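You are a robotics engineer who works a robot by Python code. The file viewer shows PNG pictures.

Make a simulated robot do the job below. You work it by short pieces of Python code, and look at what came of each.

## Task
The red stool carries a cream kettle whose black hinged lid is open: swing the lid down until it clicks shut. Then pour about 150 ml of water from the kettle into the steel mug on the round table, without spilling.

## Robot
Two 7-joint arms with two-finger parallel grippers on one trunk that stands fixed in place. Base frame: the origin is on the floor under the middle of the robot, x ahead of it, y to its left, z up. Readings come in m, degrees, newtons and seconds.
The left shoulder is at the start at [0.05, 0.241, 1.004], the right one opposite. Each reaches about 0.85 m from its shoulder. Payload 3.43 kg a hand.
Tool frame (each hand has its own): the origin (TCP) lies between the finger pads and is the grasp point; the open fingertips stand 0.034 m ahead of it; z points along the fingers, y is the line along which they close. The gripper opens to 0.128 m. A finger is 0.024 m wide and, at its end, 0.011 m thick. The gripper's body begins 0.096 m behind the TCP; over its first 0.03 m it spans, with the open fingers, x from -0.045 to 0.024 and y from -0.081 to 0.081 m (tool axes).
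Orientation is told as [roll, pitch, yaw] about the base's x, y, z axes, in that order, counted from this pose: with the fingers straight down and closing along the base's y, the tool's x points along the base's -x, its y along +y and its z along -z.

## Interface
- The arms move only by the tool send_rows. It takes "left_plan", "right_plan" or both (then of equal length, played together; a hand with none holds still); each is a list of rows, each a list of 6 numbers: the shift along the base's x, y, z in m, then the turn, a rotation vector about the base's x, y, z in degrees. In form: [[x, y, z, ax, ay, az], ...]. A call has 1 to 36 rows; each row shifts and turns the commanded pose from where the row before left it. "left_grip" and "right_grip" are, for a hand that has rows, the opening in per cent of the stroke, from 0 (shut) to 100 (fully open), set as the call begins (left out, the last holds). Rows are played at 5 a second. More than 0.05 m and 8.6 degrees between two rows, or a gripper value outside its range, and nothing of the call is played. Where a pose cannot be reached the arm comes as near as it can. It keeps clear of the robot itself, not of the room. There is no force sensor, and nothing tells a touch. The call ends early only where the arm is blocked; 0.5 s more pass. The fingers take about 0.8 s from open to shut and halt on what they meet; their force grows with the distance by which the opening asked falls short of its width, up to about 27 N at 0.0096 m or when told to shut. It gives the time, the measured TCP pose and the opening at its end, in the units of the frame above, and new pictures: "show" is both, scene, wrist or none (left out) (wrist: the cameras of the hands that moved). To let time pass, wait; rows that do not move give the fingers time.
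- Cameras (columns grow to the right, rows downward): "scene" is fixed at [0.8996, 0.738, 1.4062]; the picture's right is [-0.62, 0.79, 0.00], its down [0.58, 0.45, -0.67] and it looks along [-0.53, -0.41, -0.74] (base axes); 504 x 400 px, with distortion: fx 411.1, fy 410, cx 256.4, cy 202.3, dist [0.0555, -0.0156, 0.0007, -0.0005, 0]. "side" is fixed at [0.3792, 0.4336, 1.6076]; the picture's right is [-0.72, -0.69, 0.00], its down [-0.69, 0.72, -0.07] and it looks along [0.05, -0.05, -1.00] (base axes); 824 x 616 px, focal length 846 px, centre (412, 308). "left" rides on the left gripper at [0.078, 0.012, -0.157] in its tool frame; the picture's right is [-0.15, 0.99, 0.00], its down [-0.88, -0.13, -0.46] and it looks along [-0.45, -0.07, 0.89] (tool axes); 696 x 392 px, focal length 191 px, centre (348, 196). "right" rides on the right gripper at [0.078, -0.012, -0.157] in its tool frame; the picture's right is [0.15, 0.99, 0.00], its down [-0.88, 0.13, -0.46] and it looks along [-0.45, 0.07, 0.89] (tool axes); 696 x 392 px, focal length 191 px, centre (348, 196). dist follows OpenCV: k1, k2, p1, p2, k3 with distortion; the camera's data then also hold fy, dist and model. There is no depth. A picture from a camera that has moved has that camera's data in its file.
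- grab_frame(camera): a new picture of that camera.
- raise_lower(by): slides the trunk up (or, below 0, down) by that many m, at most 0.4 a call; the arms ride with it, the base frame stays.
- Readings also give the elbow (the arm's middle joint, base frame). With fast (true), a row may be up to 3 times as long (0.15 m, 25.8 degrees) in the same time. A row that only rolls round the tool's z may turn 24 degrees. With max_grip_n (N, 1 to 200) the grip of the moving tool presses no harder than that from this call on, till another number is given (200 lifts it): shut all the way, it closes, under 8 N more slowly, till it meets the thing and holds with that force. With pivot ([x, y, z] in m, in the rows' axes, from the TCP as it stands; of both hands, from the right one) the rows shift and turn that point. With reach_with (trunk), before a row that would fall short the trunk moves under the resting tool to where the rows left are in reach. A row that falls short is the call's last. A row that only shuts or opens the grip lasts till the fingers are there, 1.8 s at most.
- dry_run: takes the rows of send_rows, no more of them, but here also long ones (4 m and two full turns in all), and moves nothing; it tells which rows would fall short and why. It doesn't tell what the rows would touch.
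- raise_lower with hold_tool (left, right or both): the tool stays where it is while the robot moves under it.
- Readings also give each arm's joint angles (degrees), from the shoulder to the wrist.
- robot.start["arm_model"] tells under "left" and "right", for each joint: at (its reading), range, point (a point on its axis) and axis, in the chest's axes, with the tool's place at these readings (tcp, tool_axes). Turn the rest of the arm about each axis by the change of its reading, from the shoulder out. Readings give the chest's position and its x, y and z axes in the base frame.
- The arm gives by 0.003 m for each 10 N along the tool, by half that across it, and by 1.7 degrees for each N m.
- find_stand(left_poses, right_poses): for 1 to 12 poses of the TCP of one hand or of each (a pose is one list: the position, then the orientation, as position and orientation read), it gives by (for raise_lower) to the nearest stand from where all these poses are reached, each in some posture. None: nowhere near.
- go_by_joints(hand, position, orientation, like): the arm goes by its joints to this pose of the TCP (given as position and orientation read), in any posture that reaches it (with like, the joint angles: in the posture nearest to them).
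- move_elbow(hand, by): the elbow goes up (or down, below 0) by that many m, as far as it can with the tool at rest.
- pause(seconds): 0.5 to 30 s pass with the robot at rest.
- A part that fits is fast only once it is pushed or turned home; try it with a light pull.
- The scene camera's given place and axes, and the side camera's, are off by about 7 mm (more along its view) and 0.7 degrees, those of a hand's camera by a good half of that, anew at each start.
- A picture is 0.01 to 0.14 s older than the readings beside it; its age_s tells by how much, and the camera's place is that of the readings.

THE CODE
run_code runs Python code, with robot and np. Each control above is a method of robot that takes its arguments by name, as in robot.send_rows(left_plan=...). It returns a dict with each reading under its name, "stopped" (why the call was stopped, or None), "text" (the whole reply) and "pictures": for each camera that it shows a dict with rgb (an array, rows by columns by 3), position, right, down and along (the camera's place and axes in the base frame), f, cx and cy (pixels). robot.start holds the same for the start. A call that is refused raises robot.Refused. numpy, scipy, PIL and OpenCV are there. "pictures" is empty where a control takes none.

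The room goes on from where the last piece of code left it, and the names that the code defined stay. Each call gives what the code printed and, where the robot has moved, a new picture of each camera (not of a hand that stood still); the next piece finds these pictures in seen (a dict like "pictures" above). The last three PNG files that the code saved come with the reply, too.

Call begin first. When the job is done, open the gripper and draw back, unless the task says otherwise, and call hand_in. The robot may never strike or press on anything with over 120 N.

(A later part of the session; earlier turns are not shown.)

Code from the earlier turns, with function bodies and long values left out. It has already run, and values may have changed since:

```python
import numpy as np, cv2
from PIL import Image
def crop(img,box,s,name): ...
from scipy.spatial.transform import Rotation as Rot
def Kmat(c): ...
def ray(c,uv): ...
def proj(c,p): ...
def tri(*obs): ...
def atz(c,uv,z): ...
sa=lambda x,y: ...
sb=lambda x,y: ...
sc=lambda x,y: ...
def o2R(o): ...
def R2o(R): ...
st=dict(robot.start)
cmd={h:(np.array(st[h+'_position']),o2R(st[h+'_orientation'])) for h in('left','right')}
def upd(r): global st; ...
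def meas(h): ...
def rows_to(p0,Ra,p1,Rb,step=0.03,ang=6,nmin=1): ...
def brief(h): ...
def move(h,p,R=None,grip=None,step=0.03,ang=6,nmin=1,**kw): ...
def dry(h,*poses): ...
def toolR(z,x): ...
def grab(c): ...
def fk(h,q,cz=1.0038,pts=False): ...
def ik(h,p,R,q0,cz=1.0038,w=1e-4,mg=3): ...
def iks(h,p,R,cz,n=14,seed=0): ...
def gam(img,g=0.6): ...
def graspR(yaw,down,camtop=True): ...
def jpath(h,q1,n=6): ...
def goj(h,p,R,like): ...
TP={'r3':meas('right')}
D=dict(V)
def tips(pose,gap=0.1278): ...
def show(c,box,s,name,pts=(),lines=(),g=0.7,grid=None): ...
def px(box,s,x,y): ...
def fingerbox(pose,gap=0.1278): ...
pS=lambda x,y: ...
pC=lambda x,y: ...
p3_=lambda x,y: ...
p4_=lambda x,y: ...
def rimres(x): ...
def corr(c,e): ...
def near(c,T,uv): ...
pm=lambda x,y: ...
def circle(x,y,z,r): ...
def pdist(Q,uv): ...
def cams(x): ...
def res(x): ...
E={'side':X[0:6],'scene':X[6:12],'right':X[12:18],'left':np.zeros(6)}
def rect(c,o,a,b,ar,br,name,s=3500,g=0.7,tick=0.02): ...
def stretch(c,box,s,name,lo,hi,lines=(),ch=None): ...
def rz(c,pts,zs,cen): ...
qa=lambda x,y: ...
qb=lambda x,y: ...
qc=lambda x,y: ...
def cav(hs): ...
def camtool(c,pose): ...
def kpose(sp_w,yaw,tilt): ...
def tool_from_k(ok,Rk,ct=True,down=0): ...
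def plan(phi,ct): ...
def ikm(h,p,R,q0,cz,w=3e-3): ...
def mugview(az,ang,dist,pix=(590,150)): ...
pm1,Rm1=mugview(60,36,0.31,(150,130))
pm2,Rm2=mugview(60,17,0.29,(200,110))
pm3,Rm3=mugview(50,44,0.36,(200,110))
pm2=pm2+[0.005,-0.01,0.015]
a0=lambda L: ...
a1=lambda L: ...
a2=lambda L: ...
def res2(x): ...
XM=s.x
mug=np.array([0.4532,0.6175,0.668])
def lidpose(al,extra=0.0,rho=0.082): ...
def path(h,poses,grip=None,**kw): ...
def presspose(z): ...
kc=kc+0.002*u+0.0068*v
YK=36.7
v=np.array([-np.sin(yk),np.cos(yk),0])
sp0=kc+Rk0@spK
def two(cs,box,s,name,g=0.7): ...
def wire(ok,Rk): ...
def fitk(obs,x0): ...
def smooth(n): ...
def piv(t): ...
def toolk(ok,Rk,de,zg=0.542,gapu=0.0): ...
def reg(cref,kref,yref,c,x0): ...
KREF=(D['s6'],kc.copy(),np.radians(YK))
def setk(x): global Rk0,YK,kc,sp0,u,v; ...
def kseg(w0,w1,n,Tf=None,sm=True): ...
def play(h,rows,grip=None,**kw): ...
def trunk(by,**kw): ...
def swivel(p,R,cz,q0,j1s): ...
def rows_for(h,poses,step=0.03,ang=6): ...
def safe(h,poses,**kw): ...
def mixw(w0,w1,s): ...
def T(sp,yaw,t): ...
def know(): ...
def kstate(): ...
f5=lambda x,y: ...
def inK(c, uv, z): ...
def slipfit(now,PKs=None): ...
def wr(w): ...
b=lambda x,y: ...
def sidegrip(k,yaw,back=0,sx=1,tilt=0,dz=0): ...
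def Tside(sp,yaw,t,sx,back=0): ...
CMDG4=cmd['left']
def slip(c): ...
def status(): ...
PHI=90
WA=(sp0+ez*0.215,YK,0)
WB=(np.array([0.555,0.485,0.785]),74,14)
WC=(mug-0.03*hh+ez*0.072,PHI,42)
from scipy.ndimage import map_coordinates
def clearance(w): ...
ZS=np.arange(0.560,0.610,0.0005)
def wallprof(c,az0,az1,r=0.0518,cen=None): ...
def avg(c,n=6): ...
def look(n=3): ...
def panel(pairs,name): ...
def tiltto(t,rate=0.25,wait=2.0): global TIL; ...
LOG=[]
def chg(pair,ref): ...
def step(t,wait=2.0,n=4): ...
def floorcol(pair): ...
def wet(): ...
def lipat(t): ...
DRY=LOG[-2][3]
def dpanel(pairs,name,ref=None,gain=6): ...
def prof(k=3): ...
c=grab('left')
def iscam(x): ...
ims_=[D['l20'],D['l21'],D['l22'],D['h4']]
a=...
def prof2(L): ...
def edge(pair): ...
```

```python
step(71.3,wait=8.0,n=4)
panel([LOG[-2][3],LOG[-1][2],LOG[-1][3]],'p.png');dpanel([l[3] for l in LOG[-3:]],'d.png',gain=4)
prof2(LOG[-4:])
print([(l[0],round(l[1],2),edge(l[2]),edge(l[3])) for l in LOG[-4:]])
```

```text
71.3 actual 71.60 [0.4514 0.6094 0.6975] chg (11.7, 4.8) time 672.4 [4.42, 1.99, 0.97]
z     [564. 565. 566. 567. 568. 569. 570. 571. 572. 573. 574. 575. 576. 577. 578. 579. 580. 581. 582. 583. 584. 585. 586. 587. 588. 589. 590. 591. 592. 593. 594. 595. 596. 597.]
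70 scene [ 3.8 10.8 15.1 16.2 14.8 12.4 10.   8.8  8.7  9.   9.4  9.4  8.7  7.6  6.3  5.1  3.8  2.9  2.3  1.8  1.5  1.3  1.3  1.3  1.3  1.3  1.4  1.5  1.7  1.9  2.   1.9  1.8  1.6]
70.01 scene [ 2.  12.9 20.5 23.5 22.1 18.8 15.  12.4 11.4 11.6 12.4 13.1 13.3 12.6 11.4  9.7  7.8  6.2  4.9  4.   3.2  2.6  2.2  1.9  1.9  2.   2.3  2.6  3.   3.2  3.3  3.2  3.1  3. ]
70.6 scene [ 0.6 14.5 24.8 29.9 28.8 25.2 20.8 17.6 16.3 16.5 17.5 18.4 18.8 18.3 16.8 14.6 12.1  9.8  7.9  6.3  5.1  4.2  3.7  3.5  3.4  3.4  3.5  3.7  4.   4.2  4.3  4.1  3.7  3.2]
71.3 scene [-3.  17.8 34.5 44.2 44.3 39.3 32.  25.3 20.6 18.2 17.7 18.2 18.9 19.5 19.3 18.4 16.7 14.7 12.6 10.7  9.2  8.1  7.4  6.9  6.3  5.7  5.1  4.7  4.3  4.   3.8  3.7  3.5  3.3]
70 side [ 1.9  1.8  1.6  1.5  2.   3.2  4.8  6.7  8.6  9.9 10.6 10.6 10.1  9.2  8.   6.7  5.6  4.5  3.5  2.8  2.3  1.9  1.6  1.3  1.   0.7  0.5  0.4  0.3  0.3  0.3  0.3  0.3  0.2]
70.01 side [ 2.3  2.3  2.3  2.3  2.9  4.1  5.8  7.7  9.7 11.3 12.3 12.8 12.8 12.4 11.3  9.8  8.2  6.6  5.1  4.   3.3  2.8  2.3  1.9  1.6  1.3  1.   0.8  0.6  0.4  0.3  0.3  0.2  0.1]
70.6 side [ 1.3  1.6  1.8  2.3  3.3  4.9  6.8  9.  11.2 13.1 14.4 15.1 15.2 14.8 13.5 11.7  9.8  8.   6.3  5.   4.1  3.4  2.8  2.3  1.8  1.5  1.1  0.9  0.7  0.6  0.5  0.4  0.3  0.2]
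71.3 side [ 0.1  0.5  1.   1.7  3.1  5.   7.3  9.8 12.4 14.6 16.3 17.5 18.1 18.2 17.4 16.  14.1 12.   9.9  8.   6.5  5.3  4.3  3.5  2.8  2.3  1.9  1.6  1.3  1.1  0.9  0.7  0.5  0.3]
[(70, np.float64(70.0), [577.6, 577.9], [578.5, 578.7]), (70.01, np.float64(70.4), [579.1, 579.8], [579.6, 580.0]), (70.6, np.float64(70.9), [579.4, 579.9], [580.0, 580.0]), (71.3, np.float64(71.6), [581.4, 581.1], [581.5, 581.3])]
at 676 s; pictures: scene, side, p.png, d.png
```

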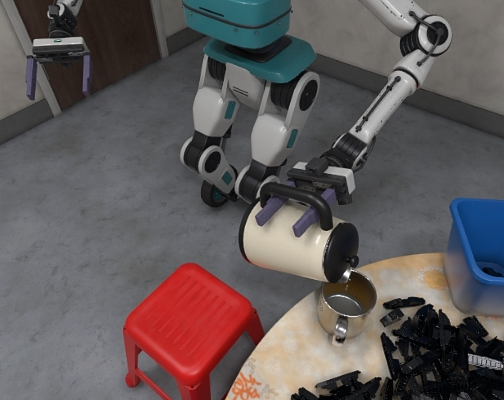

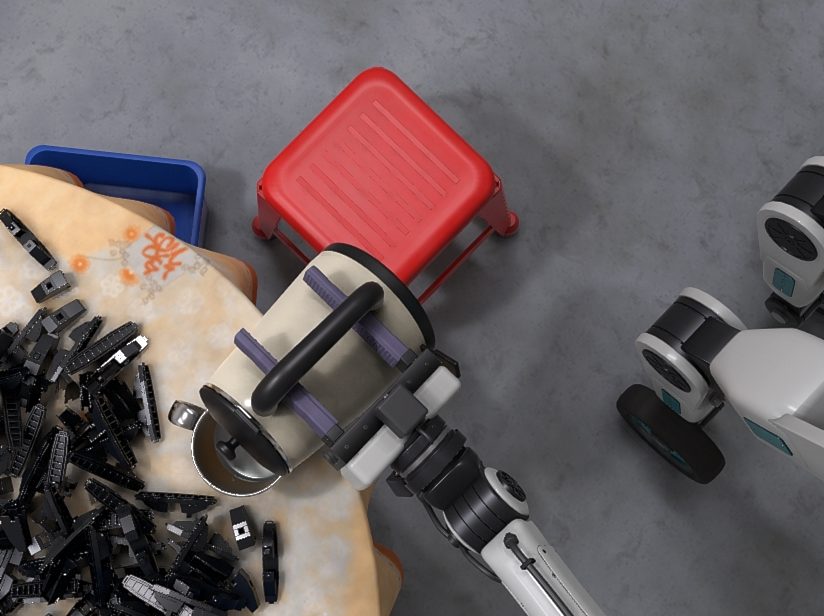

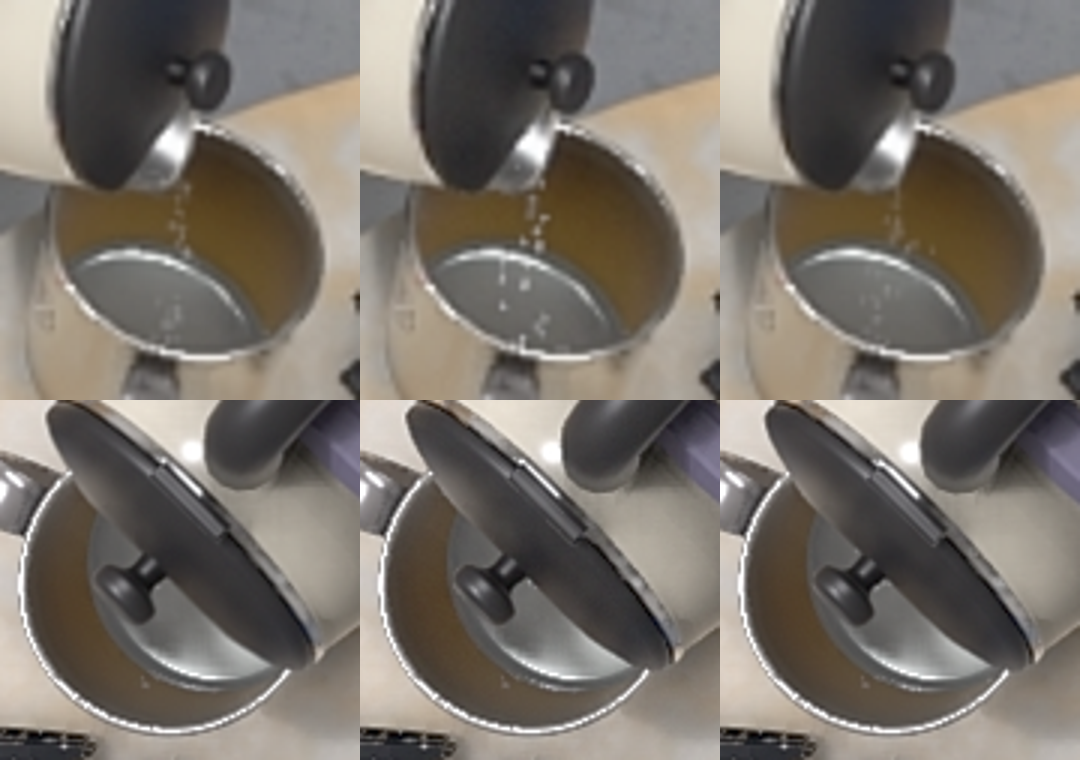

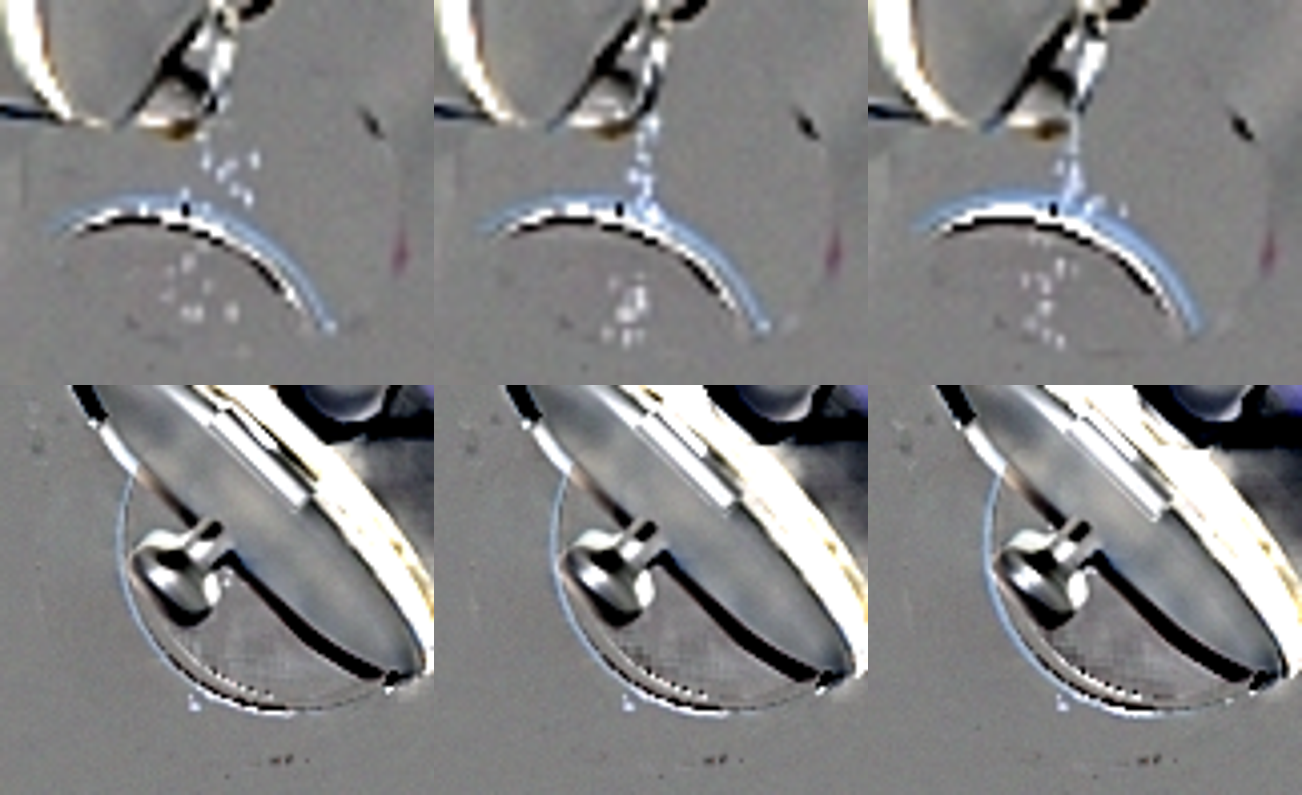

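```python
tiltto(67,rate=0.5,wait=3.0)
CAL1=look(6);k=kstate();print(k)
LOG.append((67.0,k[1],CAL1,CAL1))
prof2(LOG[-3:]);print(edge(CAL1))
panel([DRY,CAL1],'p.png');dpanel([CAL1],'d.png',gain=4)
tiltto(60,rate=0.5,wait=1.0);status()
```

```text
(array([0.4521, 0.6094, 0.6985]), np.float64(67.10250368817447), np.float64(90.36813762927582), np.float64(-0.5501844053165289))
z     [564. 565. 566. 567. 568. 569. 570. 571. 572. 573. 574. 575. 576. 577. 578. 579. 580. 581. 582. 583. 584. 585. 586. 587. 588. 589. 590. 591. 592. 593. 594. 595. 596. 597.]
70.6 scene [ 0.6 14.5 24.8 29.9 28.8 25.2 20.8 17.6 16.3 16.5 17.5 18.4 18.8 18.3 16.8 14.6 12.1  9.8  7.9  6.3  5.1  4.2  3.7  3.5  3.4  3.4  3.5  3.7  4.   4.2  4.3  4.1  3.7  3.2]
71.3 scene [-3.  17.8 34.5 44.2 44.3 39.3 32.  25.3 20.6 18.2 17.7 18.2 18.9 19.5 19.3 18.4 16.7 14.7 12.6 10.7  9.2  8.1  7.4  6.9  6.3  5.7  5.1  4.7  4.3  4.   3.8  3.7  3.5  3.3]
67.0 scene [-3.2 19.5 38.1 49.1 49.4 43.4 34.6 26.3 20.3 16.9 16.3 18.2 21.5 24.9 26.8 25.2 20.9 15.8 11.   7.5  5.5  4.2  3.3  2.7  2.4  2.   1.7  1.5  1.2  1.   0.8  0.6  0.5  0.3]
70.6 side [ 1.3  1.6  1.8  2.3  3.3  4.9  6.8  9.  11.2 13.1 14.4 15.1 15.2 14.8 13.5 11.7  9.8  8.   6.3  5.   4.1  3.4  2.8  2.3  1.8  1.5  1.1  0.9  0.7  0.6  0.5  0.4  0.3  0.2]
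71.3 side [ 0.1  0.5  1.   1.7  3.1  5.   7.3  9.8 12.4 14.6 16.3 17.5 18.1 18.2 17.4 16.  14.1 12.   9.9  8.   6.5  5.3  4.3  3.5  2.8  2.3  1.9  1.6  1.3  1.1  0.9  0.7  0.5  0.3]
67.0 side [ 0.7  0.5  0.3  0.2  0.9  2.2  4.2  6.6  9.1 11.3 13.  14.2 14.7 14.9 14.1 12.7 10.9  8.8  6.7  4.9  3.5  2.5  1.8  1.3  0.9  0.7  0.5  0.4  0.2  0.2  0.1  0.1  0.  -0. ]
[581.0, 581.2]
lip [0.4516 0.6031 0.7035] tilt 60.40 yaw 90.0 side -0.41 gap 0.0776 slip [[4.69, 2.22, 0.97], [2.37, -0.26, 0.95], [6.06, 4.91, 0.98]]
at 697 s; pictures: scene, left, side, p.png, d.png
```

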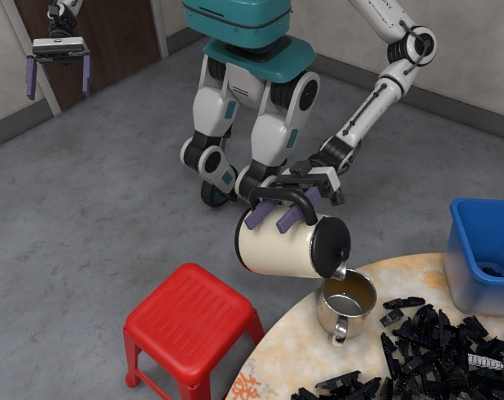

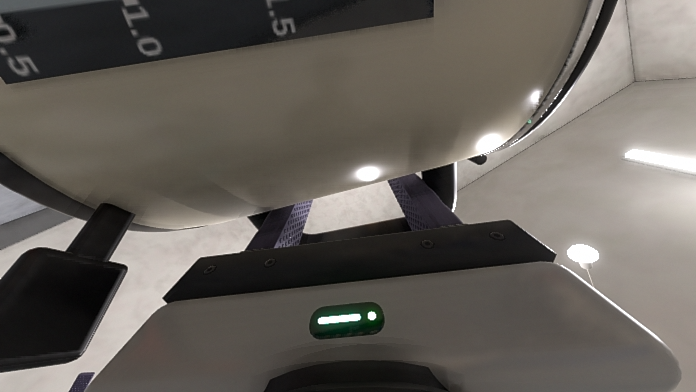

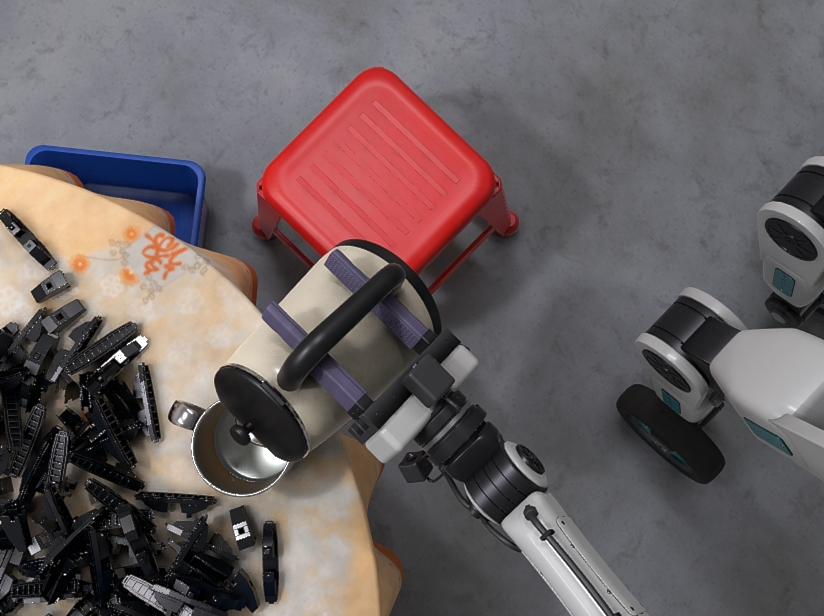

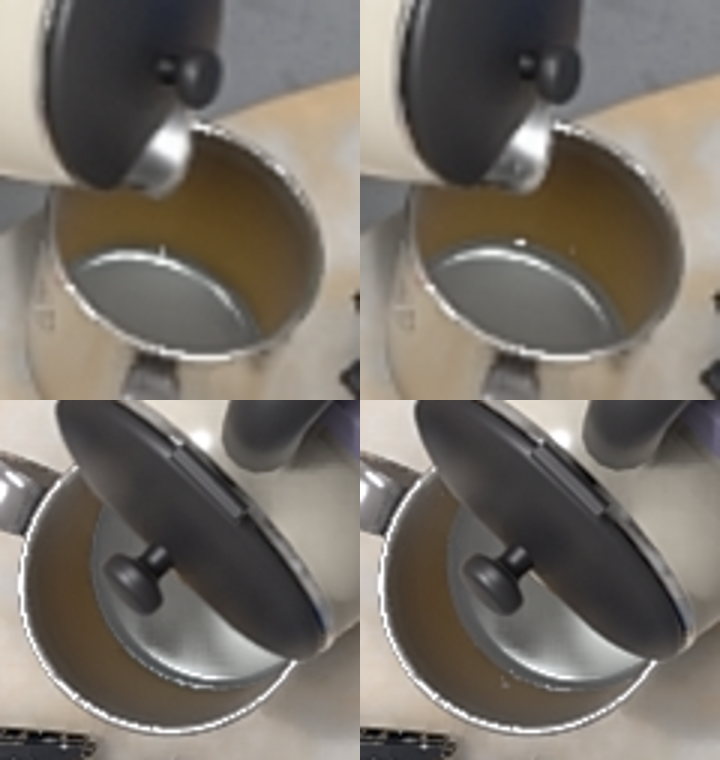

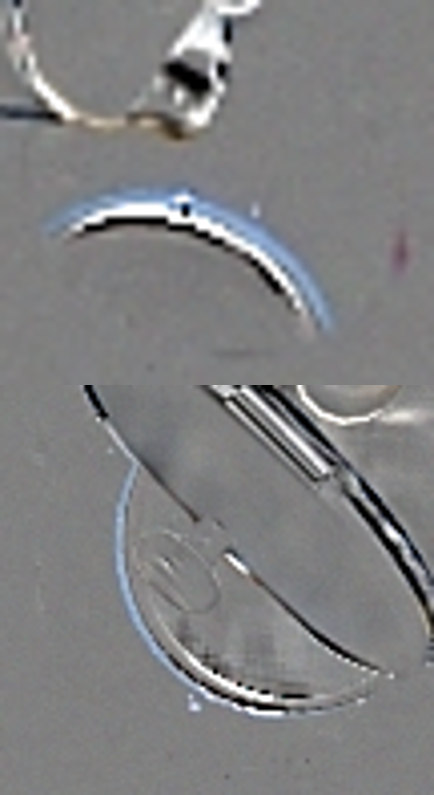

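```python
tiltto(54,rate=0.5,wait=0.5)
safe('left',kseg((lipat(54),PHI,54),WC,24));status()
safe('left',kseg(WC,WB,28));status()
safe('left',kseg(WB,WA,24));status()
print(st.keys());print(cmd['left'][0],meas('left')[0])
```

```text
left t 710.0 [0.4783, 0.4061, 0.7843] [90.2, -41.2, -90.2] gap 0.0776 q [-23.4, 38.2, -5.0, 95.2, 54.5, 23.8, -66.8] elb [-0.0313, 0.4333, 0.9118] chest 1.1472 stop None
lip [0.4529 0.5858 0.7358] tilt 42.70 yaw 90.1 side -0.31 gap 0.0776 slip [[4.89, 2.61, 0.96], [2.33, -0.06, 0.96], [5.97, 5.24, 0.97]]
left t 717.1 [0.5298, 0.3036, 0.7394] [90.3, -14.1, -106.0] gap 0.0776 q [-3.8, 37.9, -26.5, 79.4, 35.1, 28.4, -75.1] elb [0.0505, 0.4249, 0.8922] chest 1.1469 stop None
lip [0.5548 0.4858 0.778 ] tilt 15.60 yaw 75.1 side -0.36 gap 0.0776 slip [[4.72, 3.01, 0.98], [2.76, 0.98, 0.98], [5.81, 5.63, 0.96]]
left t 723.7 [0.5644, 0.2023, 0.7236] [90.5, -0.4, -127.7] gap 0.0777 q [19.5, 36.4, -52.4, 61.2, 18.4, 39.5, -66.1] elb [0.1484, 0.4093, 0.9048] chest 1.1457 stop None
lip [0.646  0.3511 0.8042] tilt 1.96 yaw 67.0 side -0.51 gap 0.0777 slip [[4.62, 3.35, 0.95], [2.6, 1.33, 0.97], [5.67, 5.93, 0.97]]
dict_keys(['stopped', 'text', 'time', 'left_position', 'left_orientation', 'left_finger_gap', 'left_joint angles', 'left_elbow', 'right_position', 'right_orientation', 'right_finger_gap', 'right_joint angles', 'right_elbow', 'trunk travel left (down, up)', 'chest position', 'chest axes', 'pictures', 'arm_model', "right joints allow a turn about the tool's z of", "left joints allow a turn about the tool's z of", 'left hand out of reach, approached as far as the arm can'])
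[0.5655 0.2037 0.7257] [0.5644 0.2023 0.7236]
at 724 s; pictures: scene, left, side
```

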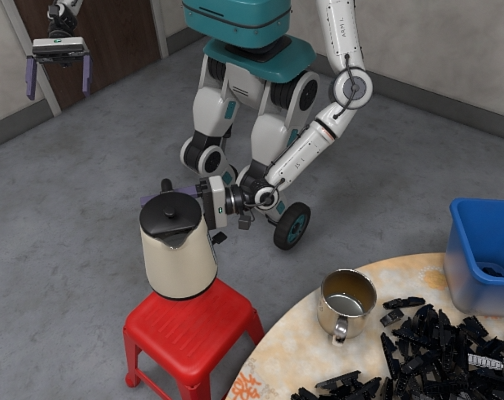

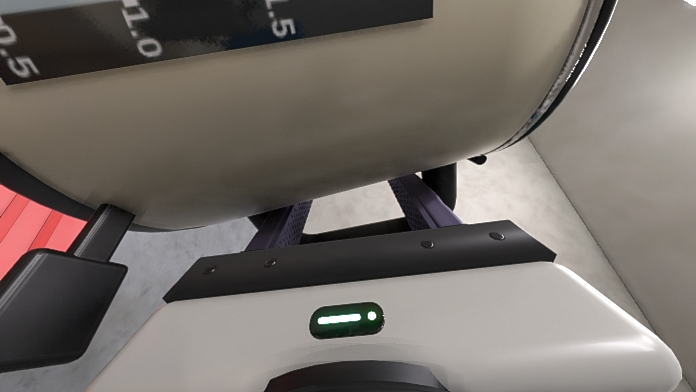

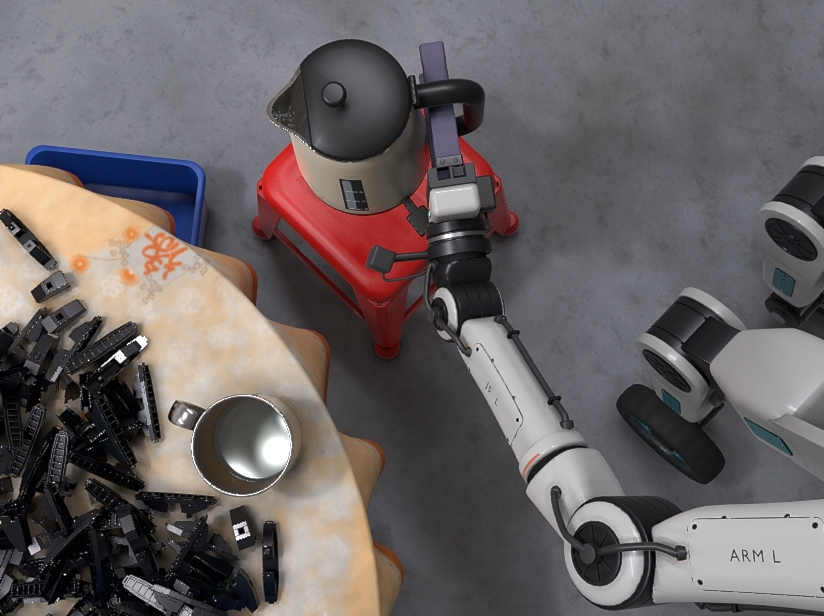

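```python
def trunk_hold(by):
    c0_=cmd['left'];z0=st['chest position'][2]
    trunk(by);dz=st['chest position'][2]-z0
    cmd['left']=(c0_[0]+np.array([0,0,dz]),c0_[1]);print('dz',dz,'cmd',cmd['left'][0],'meas',meas('left')[0])
trunk_hold(-0.185);status()
print(CMDG4 if not isinstance(CMDG4,tuple) else CMDG4[0], T(sp0,YK,0)[0])
safe('left',kseg((sp0+[0,0,0.03],YK,0),(sp0+[0,0,0.010],YK,-1.5),6));status();print(meas('left')[0]-cmd['left'][0])
```

```text
left t 729.8 [0.5639, 0.203, 0.5379] [90.6, -0.6, -127.9] gap 0.0777 q [19.1, 36.0, -51.5, 60.8, 17.0, 39.6, -65.1] elb [0.1474, 0.4105, 0.7209] chest 0.9618 stop None
dz -0.18389999999999995 cmd [0.5655 0.2037 0.5418] meas [0.5639 0.203  0.5379]
lip [0.6461 0.3518 0.6178] tilt 2.18 yaw 68.0 side -0.61 gap 0.0777 slip [[4.8, 3.56, 0.96], [2.61, 1.45, 0.96], [5.65, 6.07, 0.97]]
[0.5657 0.2045 0.5105] [0.5655 0.2037 0.5107]
left t 732.8 [0.5654, 0.2044, 0.5141] [90.5, 1.1, -127.7] gap 0.0777 q [20.7, 31.9, -52.2, 51.5, 14.9, 44.9, -65.6] elb [0.1573, 0.3936, 0.7113] chest 0.9618 stop None
lip [0.6457 0.3515 0.599 ] tilt 0.64 yaw 103.6 side -0.50 gap 0.0777 slip [[4.75, 3.68, 0.97], [3.09, 1.59, 0.96], [5.58, 6.15, 0.96]]
[-0.0015 -0.0011 -0.0023]
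at 733 s; pictures: scene, right, left, side
```

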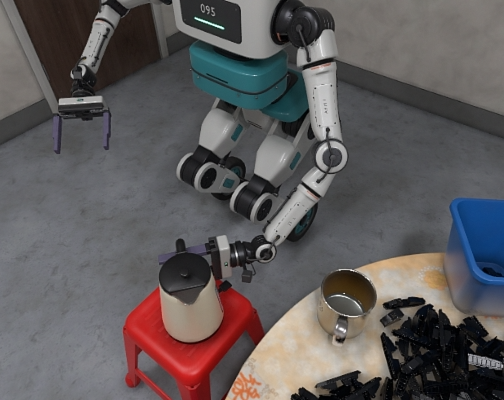

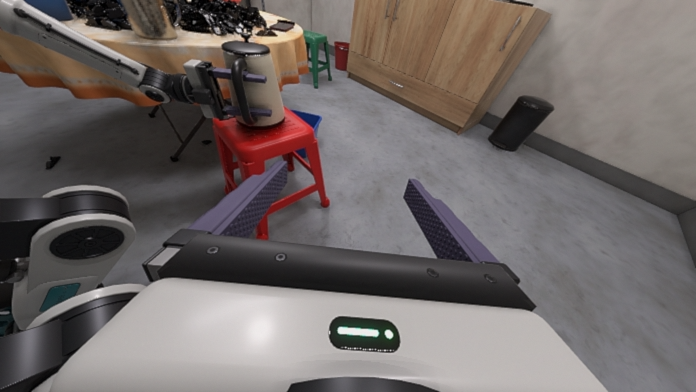

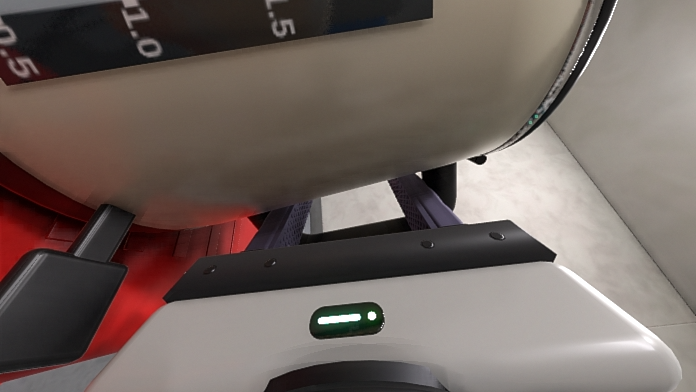

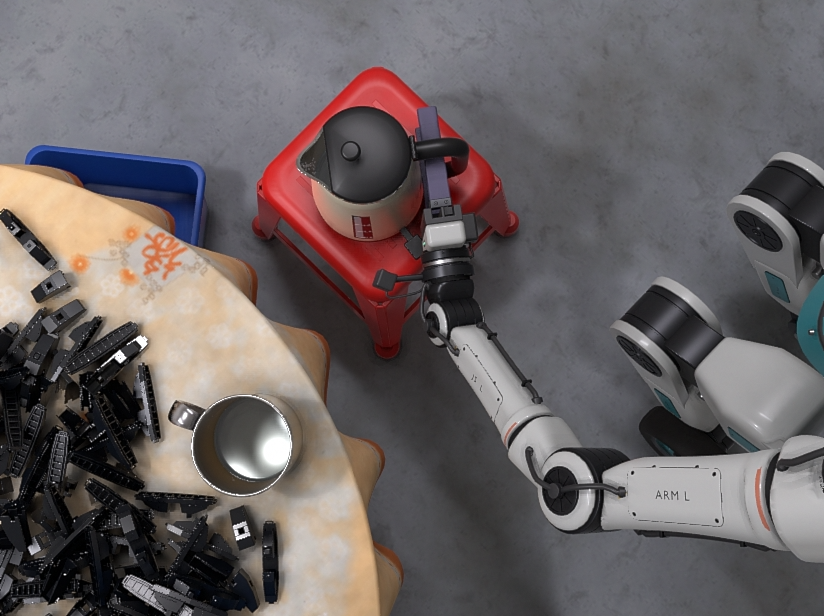

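```python
safe('left',kseg((sp0+[0,0,0.010],YK,-1.5),(sp0+[0,0,0.002],YK,-0.8),5));status();print(meas('left')[0]-cmd['left'][0])
safe('left',kseg((sp0+[0,0,0.002],YK,-0.8),(sp0+[0,0,0.0],YK,0),4));status();print(meas('left')[0]-cmd['left'][0])
print(TP.keys())
```

```text
left t 738.3 [0.5649, 0.2029, 0.5106] [89.9, 0.8, -127.5] gap 0.0776 q [20.7, 31.4, -52.0, 51.0, 14.3, 44.5, -65.2] elb [0.1584, 0.3907, 0.7118] chest 0.9617 stop None
lip [0.6456 0.3501 0.5949] tilt 0.71 yaw 44.4 side 0.10 gap 0.0776 slip [[5.0, 3.62, 0.97], [2.77, 1.4, 0.96], [5.85, 6.13, 0.99]]
[-0.0014 -0.0018  0.0002]
left t 740.9 [0.5643, 0.2029, 0.51] [89.9, 0.4, -127.7] gap 0.0776 q [20.5, 31.5, -51.9, 51.4, 14.3, 44.3, -64.9] elb [0.1604, 0.3886, 0.7098] chest 0.9616 stop None
lip [0.6459 0.3503 0.5932] tilt 1.10 yaw 47.1 side 0.10 gap 0.0776 slip [[5.08, 3.51, 0.96], [2.85, 1.28, 0.97], [5.94, 6.06, 0.99]]
[-0.0012 -0.0008 -0.0007]
dict_keys(['r3', 'r4', 'm0', 'm1', 'm2', 'grasp', 'g3', 'grasp2', 'grasp3', 'grasp4'])
at 741 s; pictures: scene, left, side
```

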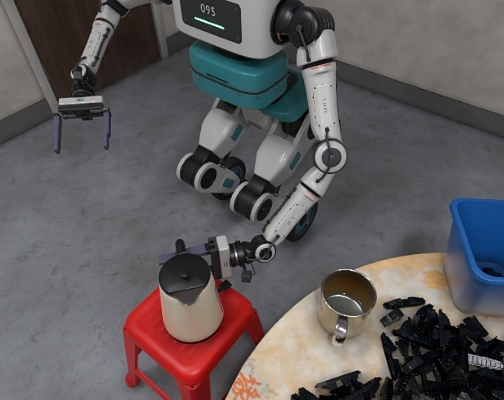

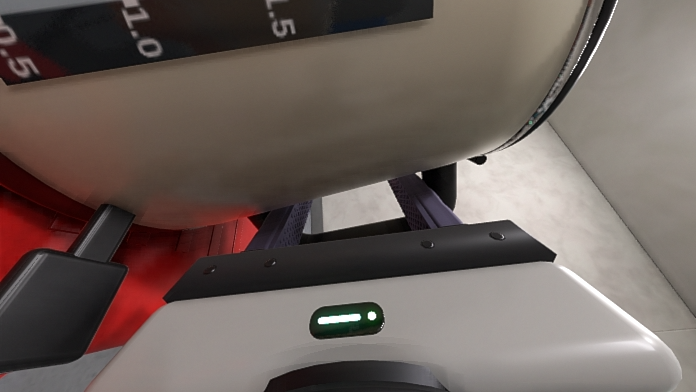

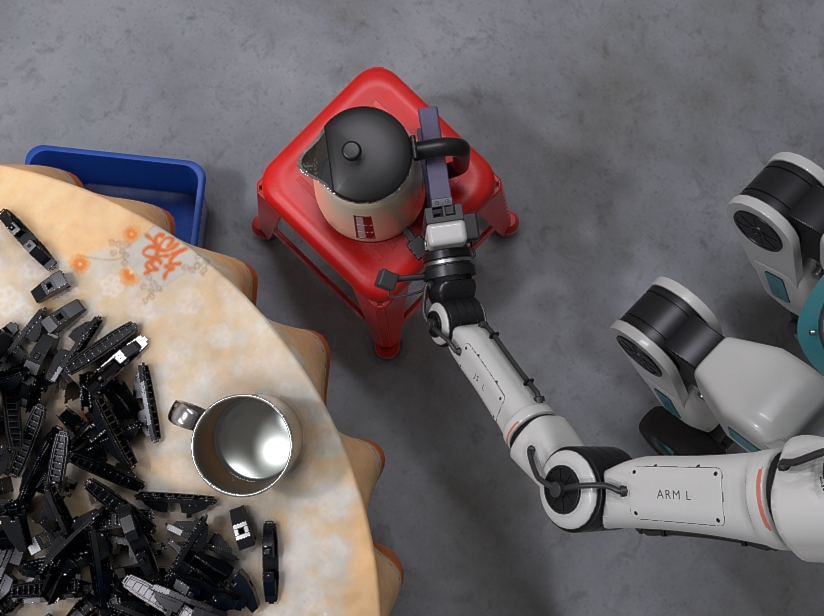

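```python
move('left',cmd['left'][0]+[0,0,-0.001]);status()
play('left',[[0]*6]*2,grip=45);brief('left');status()
play('left',[[0]*6]*2,grip=10);brief('left')
REL1=cmd['left']
move('left',cmd['left'][0]+0.12*v,step=0.012)
s_=corr(avg('side',2),E['side']);x=reg(*KREF,s_,[kc[0],kc[1],np.radians(YK)]);print(x[:2],np.degrees(x[2]),kc,YK)
```

```text
left t 744.7 [0.5647, 0.2031, 0.51] [89.8, 0.4, -127.6] gap 0.0776 q [20.5, 31.4, -51.9, 51.1, 14.2, 44.3, -64.7] elb [0.157, 0.3907, 0.7145] chest 0.9617 stop None
lip [0.6461 0.3506 0.5932] tilt 1.12 yaw 42.1 side 0.20 gap 0.0776 slip [[4.98, 3.44, 0.97], [2.93, 1.19, 0.97], [6.12, 6.04, 0.99]]
left t 746.3 [0.5644, 0.2031, 0.5104] [89.9, 1.0, -127.6] gap 0.0579 q [20.5, 31.4, -51.8, 51.3, 14.0, 44.4, -65.4] elb [0.157, 0.3907, 0.7145] chest 0.9617 stop None
lip [0.6452 0.3499 0.5953] tilt 0.51 yaw 41.1 side 0.10 gap 0.0579 slip [[0.47, 6.33, 0.95], [0.59, 6.13, 0.96], [0.5, 6.82, 0.95]]
left t 747.7 [0.5645, 0.203, 0.5105] [89.9, 1.0, -127.6] gap 0.0128 q [20.5, 31.4, -51.8, 51.3, 14.0, 44.3, -65.4] elb [0.157, 0.3907, 0.7145] chest 0.9617 stop None
left t 750.2 [0.4707, 0.2762, 0.5104] [89.9, 1.0, -127.6] gap 0.0128 q [5.8, 45.3, -48.3, 63.8, 19.8, 51.0, -69.5] elb [0.0865, 0.4501, 0.7346] chest 0.9615 stop None
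[0.5981 0.2888] 50.64365669649529 [0.5991 0.2895 0.    ] 51.96149546861272
at 750 s; pictures: scene, left, side
```

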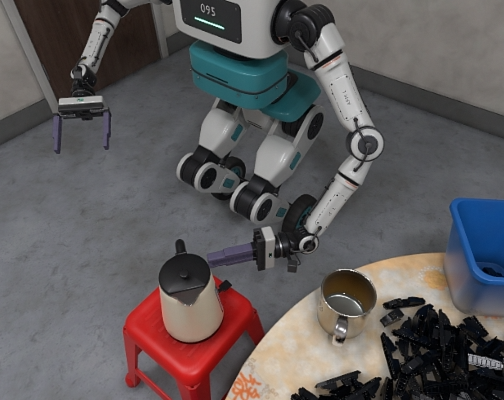

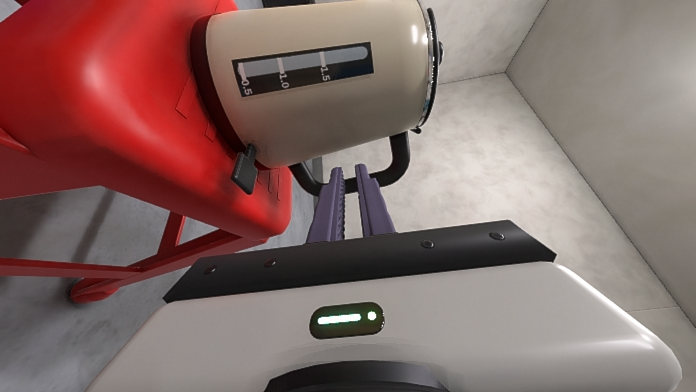

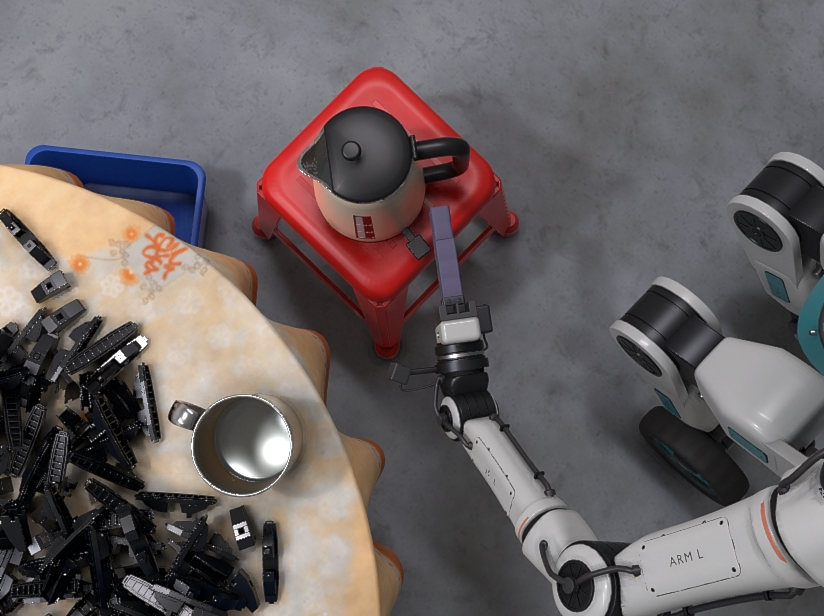

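```python
OUT1=cmd['left'];QOUT1=list(st['left_joint angles'])
move('left',cmd['left'][0]+0.03*v+[0,0,0.03],step=0.02)
move('left',cmd['left'][0]+[-0.02,0,0.26],step=0.035,grip=0)
UP1=cmd['left'];QUP1=list(st['left_joint angles'])
print(TP['m0'],TP['m1'],TP['m2'],pm1,pm2,pm3,R2o(Rm1),R2o(Rm2),R2o(Rm3));print(XM)
```

```text
left t 751.1 [0.4451, 0.2938, 0.5403] [89.8, 1.1, -127.7] gap 0.0128 q [-1.2, 52.9, -44.4, 74.8, 23.3, 48.8, -71.3] elb [0.0606, 0.4808, 0.7617] chest 0.9615 stop None
left t 753.2 [0.4244, 0.2941, 0.8019] [89.7, 1.1, -127.7] gap 0.0 q [-21.2, 111.2, -32.5, 125.2, 78.1, 55.4, -94.2] elb [0.1002, 0.536, 1.0559] chest 0.9638 stop None
(array([0.3269, 0.5116, 0.6643]), array([[ 0.9294, -0.3662,  0.0455],
       [-0.3512, -0.9157, -0.1955],
       [ 0.1132,  0.1657, -0.9797]])) (array([0.3542, 0.5709, 0.7194]), array([[ 0.9342, -0.3387, -0.112 ],
       [-0.3567, -0.887 , -0.2933],
       [ 0.    ,  0.314 , -0.9494]])) (array([0.2865, 0.5316, 0.6792]), array([[ 0.846 , -0.5161,  0.1341],
       [-0.5286, -0.8447,  0.0844],
       [ 0.0698, -0.1423, -0.9874]])) [0.3267 0.5124 0.6659] [0.3546 0.5717 0.7192] [0.2867 0.5308 0.6804] [  9.6249   6.5397 159.6058] [ 18.5192  -0.0299 158.9169] [ -8.1991   4.0085 147.9716]
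[-0.0036  0.0019 -0.0001  0.002   0.0094  0.0094  0.4532  0.6171  0.6676  0.0556  0.5673  0.0518  0.5668  0.0537]
at 753 s; pictures: scene, left, side
```

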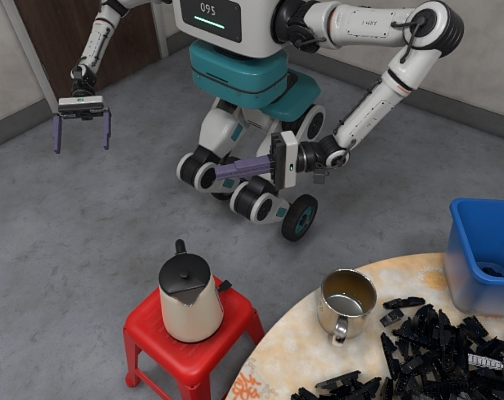

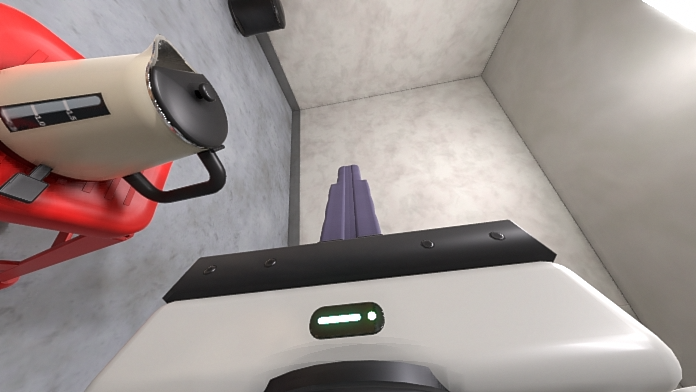

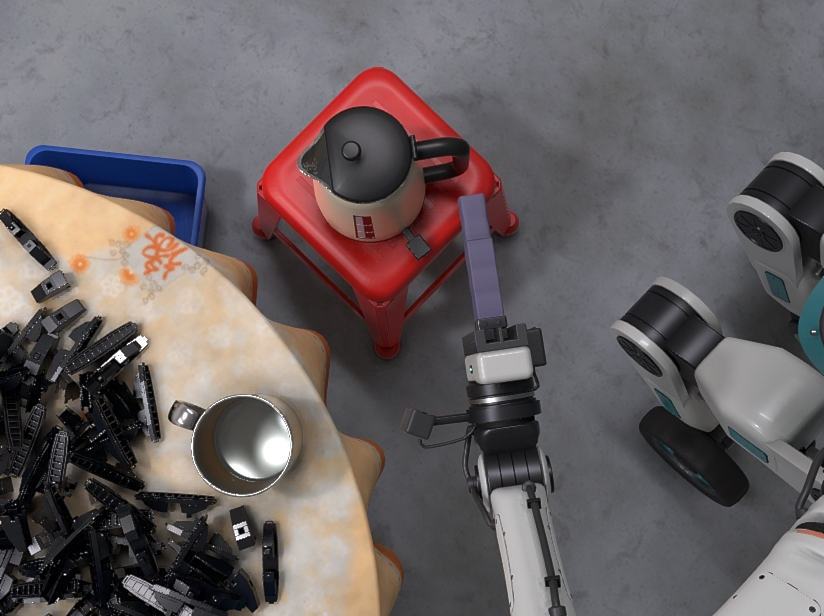

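```python
cz=st['chest position'][2]
pv=pm1+[0,0,0.12]
q1,e=ik('left',pv,Rm1,np.array([22,113,-33,101,-58,75,-26.]),cz);print(q1,e)
jpath('left',q1,9)
```

```text
[ 21.9663 113.6086 -32.9769 101.3036 -58.1444  75.3351 -25.7485] 3.909944070698854e-09
[0.424  0.2943 0.8005] z [ 0.79 -0.61 -0.01] x [0.61 0.79 0.02] wr [0.2375 0.438  0.8019] el [0.1027 0.534  1.0529]
[0.4079 0.2711 0.8354] z [ 0.64 -0.77  0.06] x [0.76 0.64 0.15] wr [0.2586 0.4527 0.8203] el [0.0945 0.5335 1.0589]
[0.382  0.2566 0.8508] z [ 0.45 -0.89  0.04] x [0.85 0.44 0.28] wr [0.2773 0.4676 0.842 ] el [0.0856 0.533  1.0641]
[0.3543 0.2557 0.8476] z [ 0.26 -0.96 -0.08] x [0.9  0.21 0.38] wr [0.2932 0.4827 0.8666] el [0.0761 0.5324 1.0686]
[0.3316 0.272  0.8305] z [ 0.11 -0.96 -0.27] x [ 0.91 -0.01  0.42] wr [0.3058 0.4978 0.8937] el [0.0661 0.5319 1.0721]
[0.3182 0.3074 0.8073] z [ 0.02 -0.87 -0.49] x [ 0.9  -0.2   0.39] wr [0.3147 0.5131 0.9229] el [0.0557 0.5313 1.0746]
[0.315  0.3614 0.7869] z [-0.02 -0.71 -0.71] x [ 0.89 -0.34  0.31] wr [0.3195 0.5283 0.9536] el [0.045  0.5307 1.0761]
[0.3196 0.4313 0.7776] z [ 0.   -0.48 -0.88] x [ 0.9  -0.38  0.21] wr [0.3201 0.5436 0.9852] el [0.034  0.5301 1.0766]
[0.3267 0.5124 0.7859] z [ 0.05 -0.2  -0.98] x [ 0.93 -0.35  0.11] wr [0.3163 0.5587 1.0171] el [0.0229 0.5296 1.076 ]
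at 753 s; pictures: none, as the robot has not moved
```

```python
goj('left',pv,Rm1,q1);QV=list(st['left_joint angles'])
trunk(-0.118)
move('left',TP['m0'][0],TP['m0'][1],step=0.01)
print(meas('left')[0]-TP['m0'][0],np.degrees(Rot.from_matrix(meas('left')[1]@TP['m0'][1].T).as_rotvec()))
W1=corr(avg('left',6),E['left'])
print(W1['position'],D['m0']['position'])
q=proj(W1,np.array([mug,[mug[0],mug[1],0.57]]));print(q)
box=(int(q[:,0].mean())-75,int(q[:,1].mean())-75,int(q[:,0].mean())+75,int(q[:,1].mean())+75)
Image.fromarray(np.hstack([np.array(Image.fromarray(gam(c_['rgb'],0.7)).crop(box).resize((750,750),Image.BICUBIC)) for c_ in (D['m0'],W1)])).save('w.png')
```

```text
left t 756.8 [0.326, 0.5126, 0.7851] [9.7, 6.6, 159.5] gap 0.0 q [22.4, 113.7, -33.2, 101.3, -58.0, 75.6, -26.0] elb [0.021, 0.5311, 1.0777] chest 0.9628 stop None
left t 758.9 [0.3265, 0.5124, 0.6687] [9.8, 6.6, 159.5] gap 0.0 q [22.7, 113.5, -33.4, 101.4, -58.2, 75.6, -25.9] elb [0.0212, 0.5311, 0.9547] chest 0.8466 stop None
left t 759.5 [0.3258, 0.5109, 0.6633] [9.6, 6.5, 159.4] gap 0.0 q [22.4, 113.1, -33.8, 101.6, -58.7, 74.9, -25.8] elb [0.0236, 0.5287, 0.9536] chest 0.8466 stop None
[-0.0011 -0.0007 -0.001 ] [ 0.  -0.   0.1]
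[0.3873 0.5095 0.8272] [0.3874 0.5054 0.8279]
[[124.6481 127.203 ]
 [203.7324 128.4294]]
at 759 s; pictures: scene, right, left, side, w.png
```

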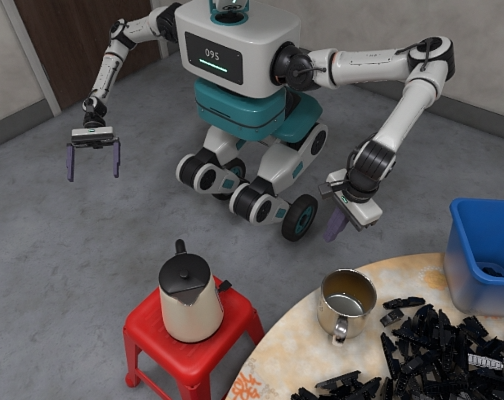

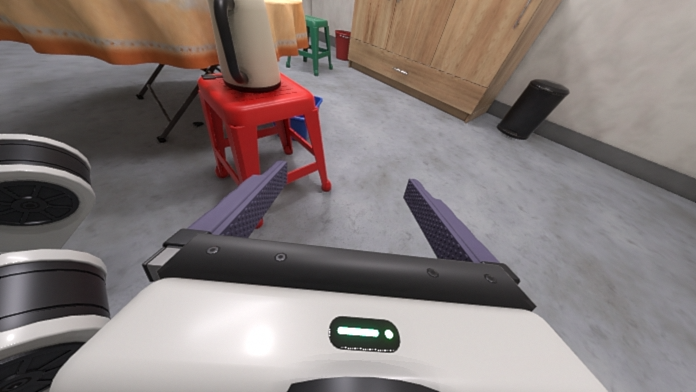

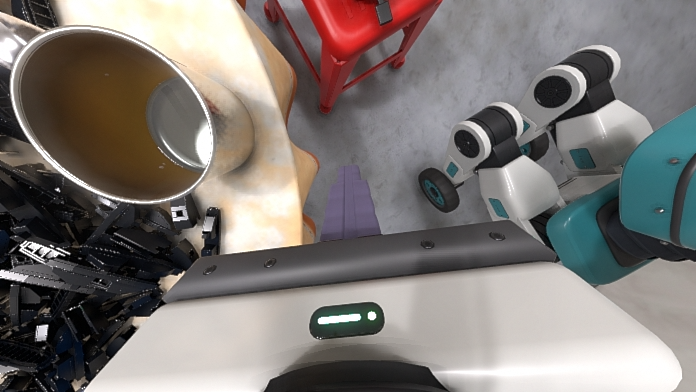

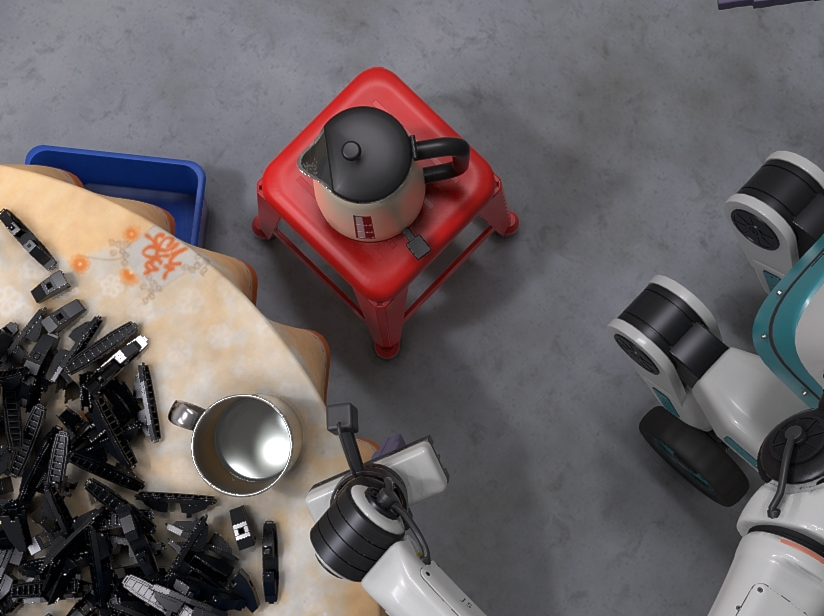

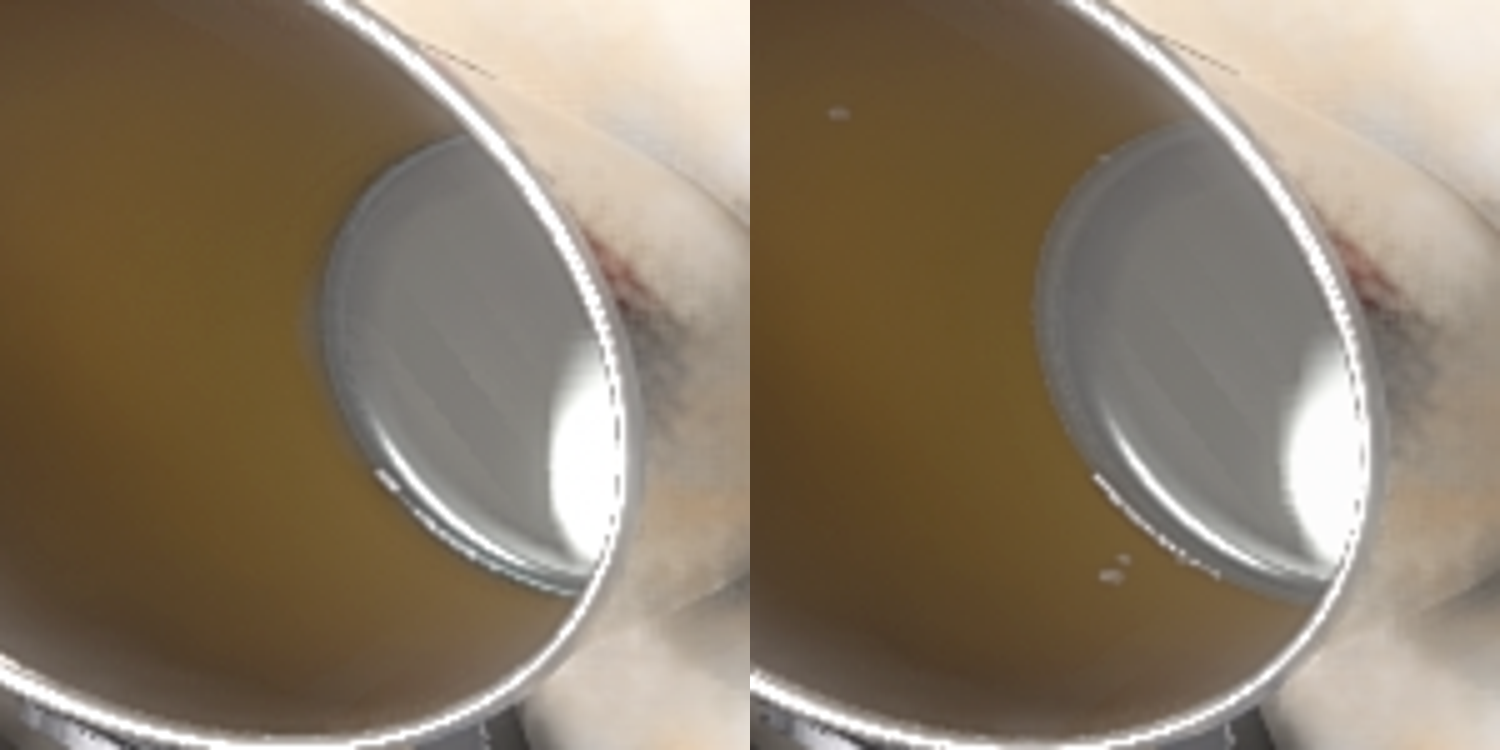

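```python
def unroll(c,az0,az1,z0=0.555,z1=0.68,r=0.0518,dz=0.0002,n=400,cen=None):
    cen=mug if cen is None else cen
    A,Z=np.meshgrid(np.radians(np.linspace(az0,az1,n)),np.arange(z1,z0,-dz));pts=np.c_[cen[0]+r*np.cos(A).ravel(),cen[1]+r*np.sin(A).ravel(),Z.ravel()];q=proj(c,pts)
    im=c['rgbf'] if 'rgbf' in c else c['rgb'].astype(float)
    return np.stack([map_coordinates(im[...,k],[q[:,1],q[:,0]],order=3).reshape(A.shape) for k in range(3)],2),Z[:,0]
M0=corr(D['m0'],E['left'])
print(M0['position'],W1['position'])
azc=np.degrees(np.arctan2(mug[1]-W1['position'][1],mug[0]-W1['position'][0]));print(azc)
U0,Zu=unroll(M0,azc-80,azc+80,z1=0.6,dz=0.0001,n=600);U1,_=unroll(W1,azc-80,azc+80,z1=0.6,dz=0.0001,n=600)
im=np.hstack([gam(np.clip(U0,0,255).astype(np.uint8),0.7),gam(np.clip(U1,0,255).astype(np.uint8),0.7)])
for z in np.arange(0.56,0.6,0.005):
    i=int(round((0.6-z)/0.0001));im[i,::12]=[255,0,0];cv2.putText(im,'%.0f'%(z*1000),(580,i+4),0,0.45,(0,255,0),1)
R0_,Zr=unroll(M0,azc-80,azc+80,z0=0.655,z1=0.68,dz=0.0001,n=600);R1_,_=unroll(W1,azc-80,azc+80,z0=0.655,z1=0.68,dz=0.0001,n=600)
im2=np.hstack([np.clip(R0_,0,255).astype(np.uint8),np.clip(R1_,0,255).astype(np.uint8)])
for z in np.arange(0.66,0.68,0.005):
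    i=int(round((0.68-z)/0.0001));im2[i,::12]=[255,0,0];cv2.putText(im2,'%.0f'%(z*1000),(580,i+4),0,0.45,(0,255,0),1)
Image.fromarray(np.vstack([im2,im])).save('u.png')
np.set_printoptions(precision=0,suppress=True,linewidth=250)
print(Zu[150:420:5]*10000);print(U0[150:420:5,200:330,2].mean(1));print(U1[150:420:5,200:330,2].mean(1))
np.set_printoptions(precision=4)
```

```text
[0.3877 0.5095 0.828 ] [0.3873 0.5095 0.8272]
58.62513315107959
[5850. 5845. 5840. 5835. 5830. 5825. 5820. 5815. 5810. 5805. 5800. 5795. 5790. 5785. 5780. 5775. 5770. 5765. 5760. 5755. 5750. 5745. 5740. 5735. 5730. 5725. 5720. 5715. 5710. 5705. 5700. 5695. 5690. 5685. 5680. 5675. 5670. 5665. 5660. 5655. 5650.
 5645. 5640. 5635. 5630. 5625. 5620. 5615. 5610. 5605. 5600. 5595. 5590. 5585.]
[21. 21. 21. 21. 21. 21. 21. 22. 22. 22. 22. 22. 22. 22. 22. 22. 22. 22. 22. 22. 23. 23. 25. 26. 28. 29. 31. 32. 34. 35. 37. 38. 39. 40. 41. 42. 44. 48. 54. 58. 61. 63. 63. 64. 65. 68. 70. 73. 74. 75. 75. 75. 76. 77.]
[20. 20. 20. 20. 20. 20. 21. 21. 20. 20. 21. 21. 22. 22. 23. 26. 31. 37. 44. 50. 53. 55. 58. 61. 65. 68. 70. 71. 70. 70. 70. 71. 70. 69. 68. 67. 67. 68. 69. 70. 71. 72. 73. 74. 75. 77. 77. 78. 78. 78. 78. 78. 78. 78.]
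at 759 s; pictures: u.png
```

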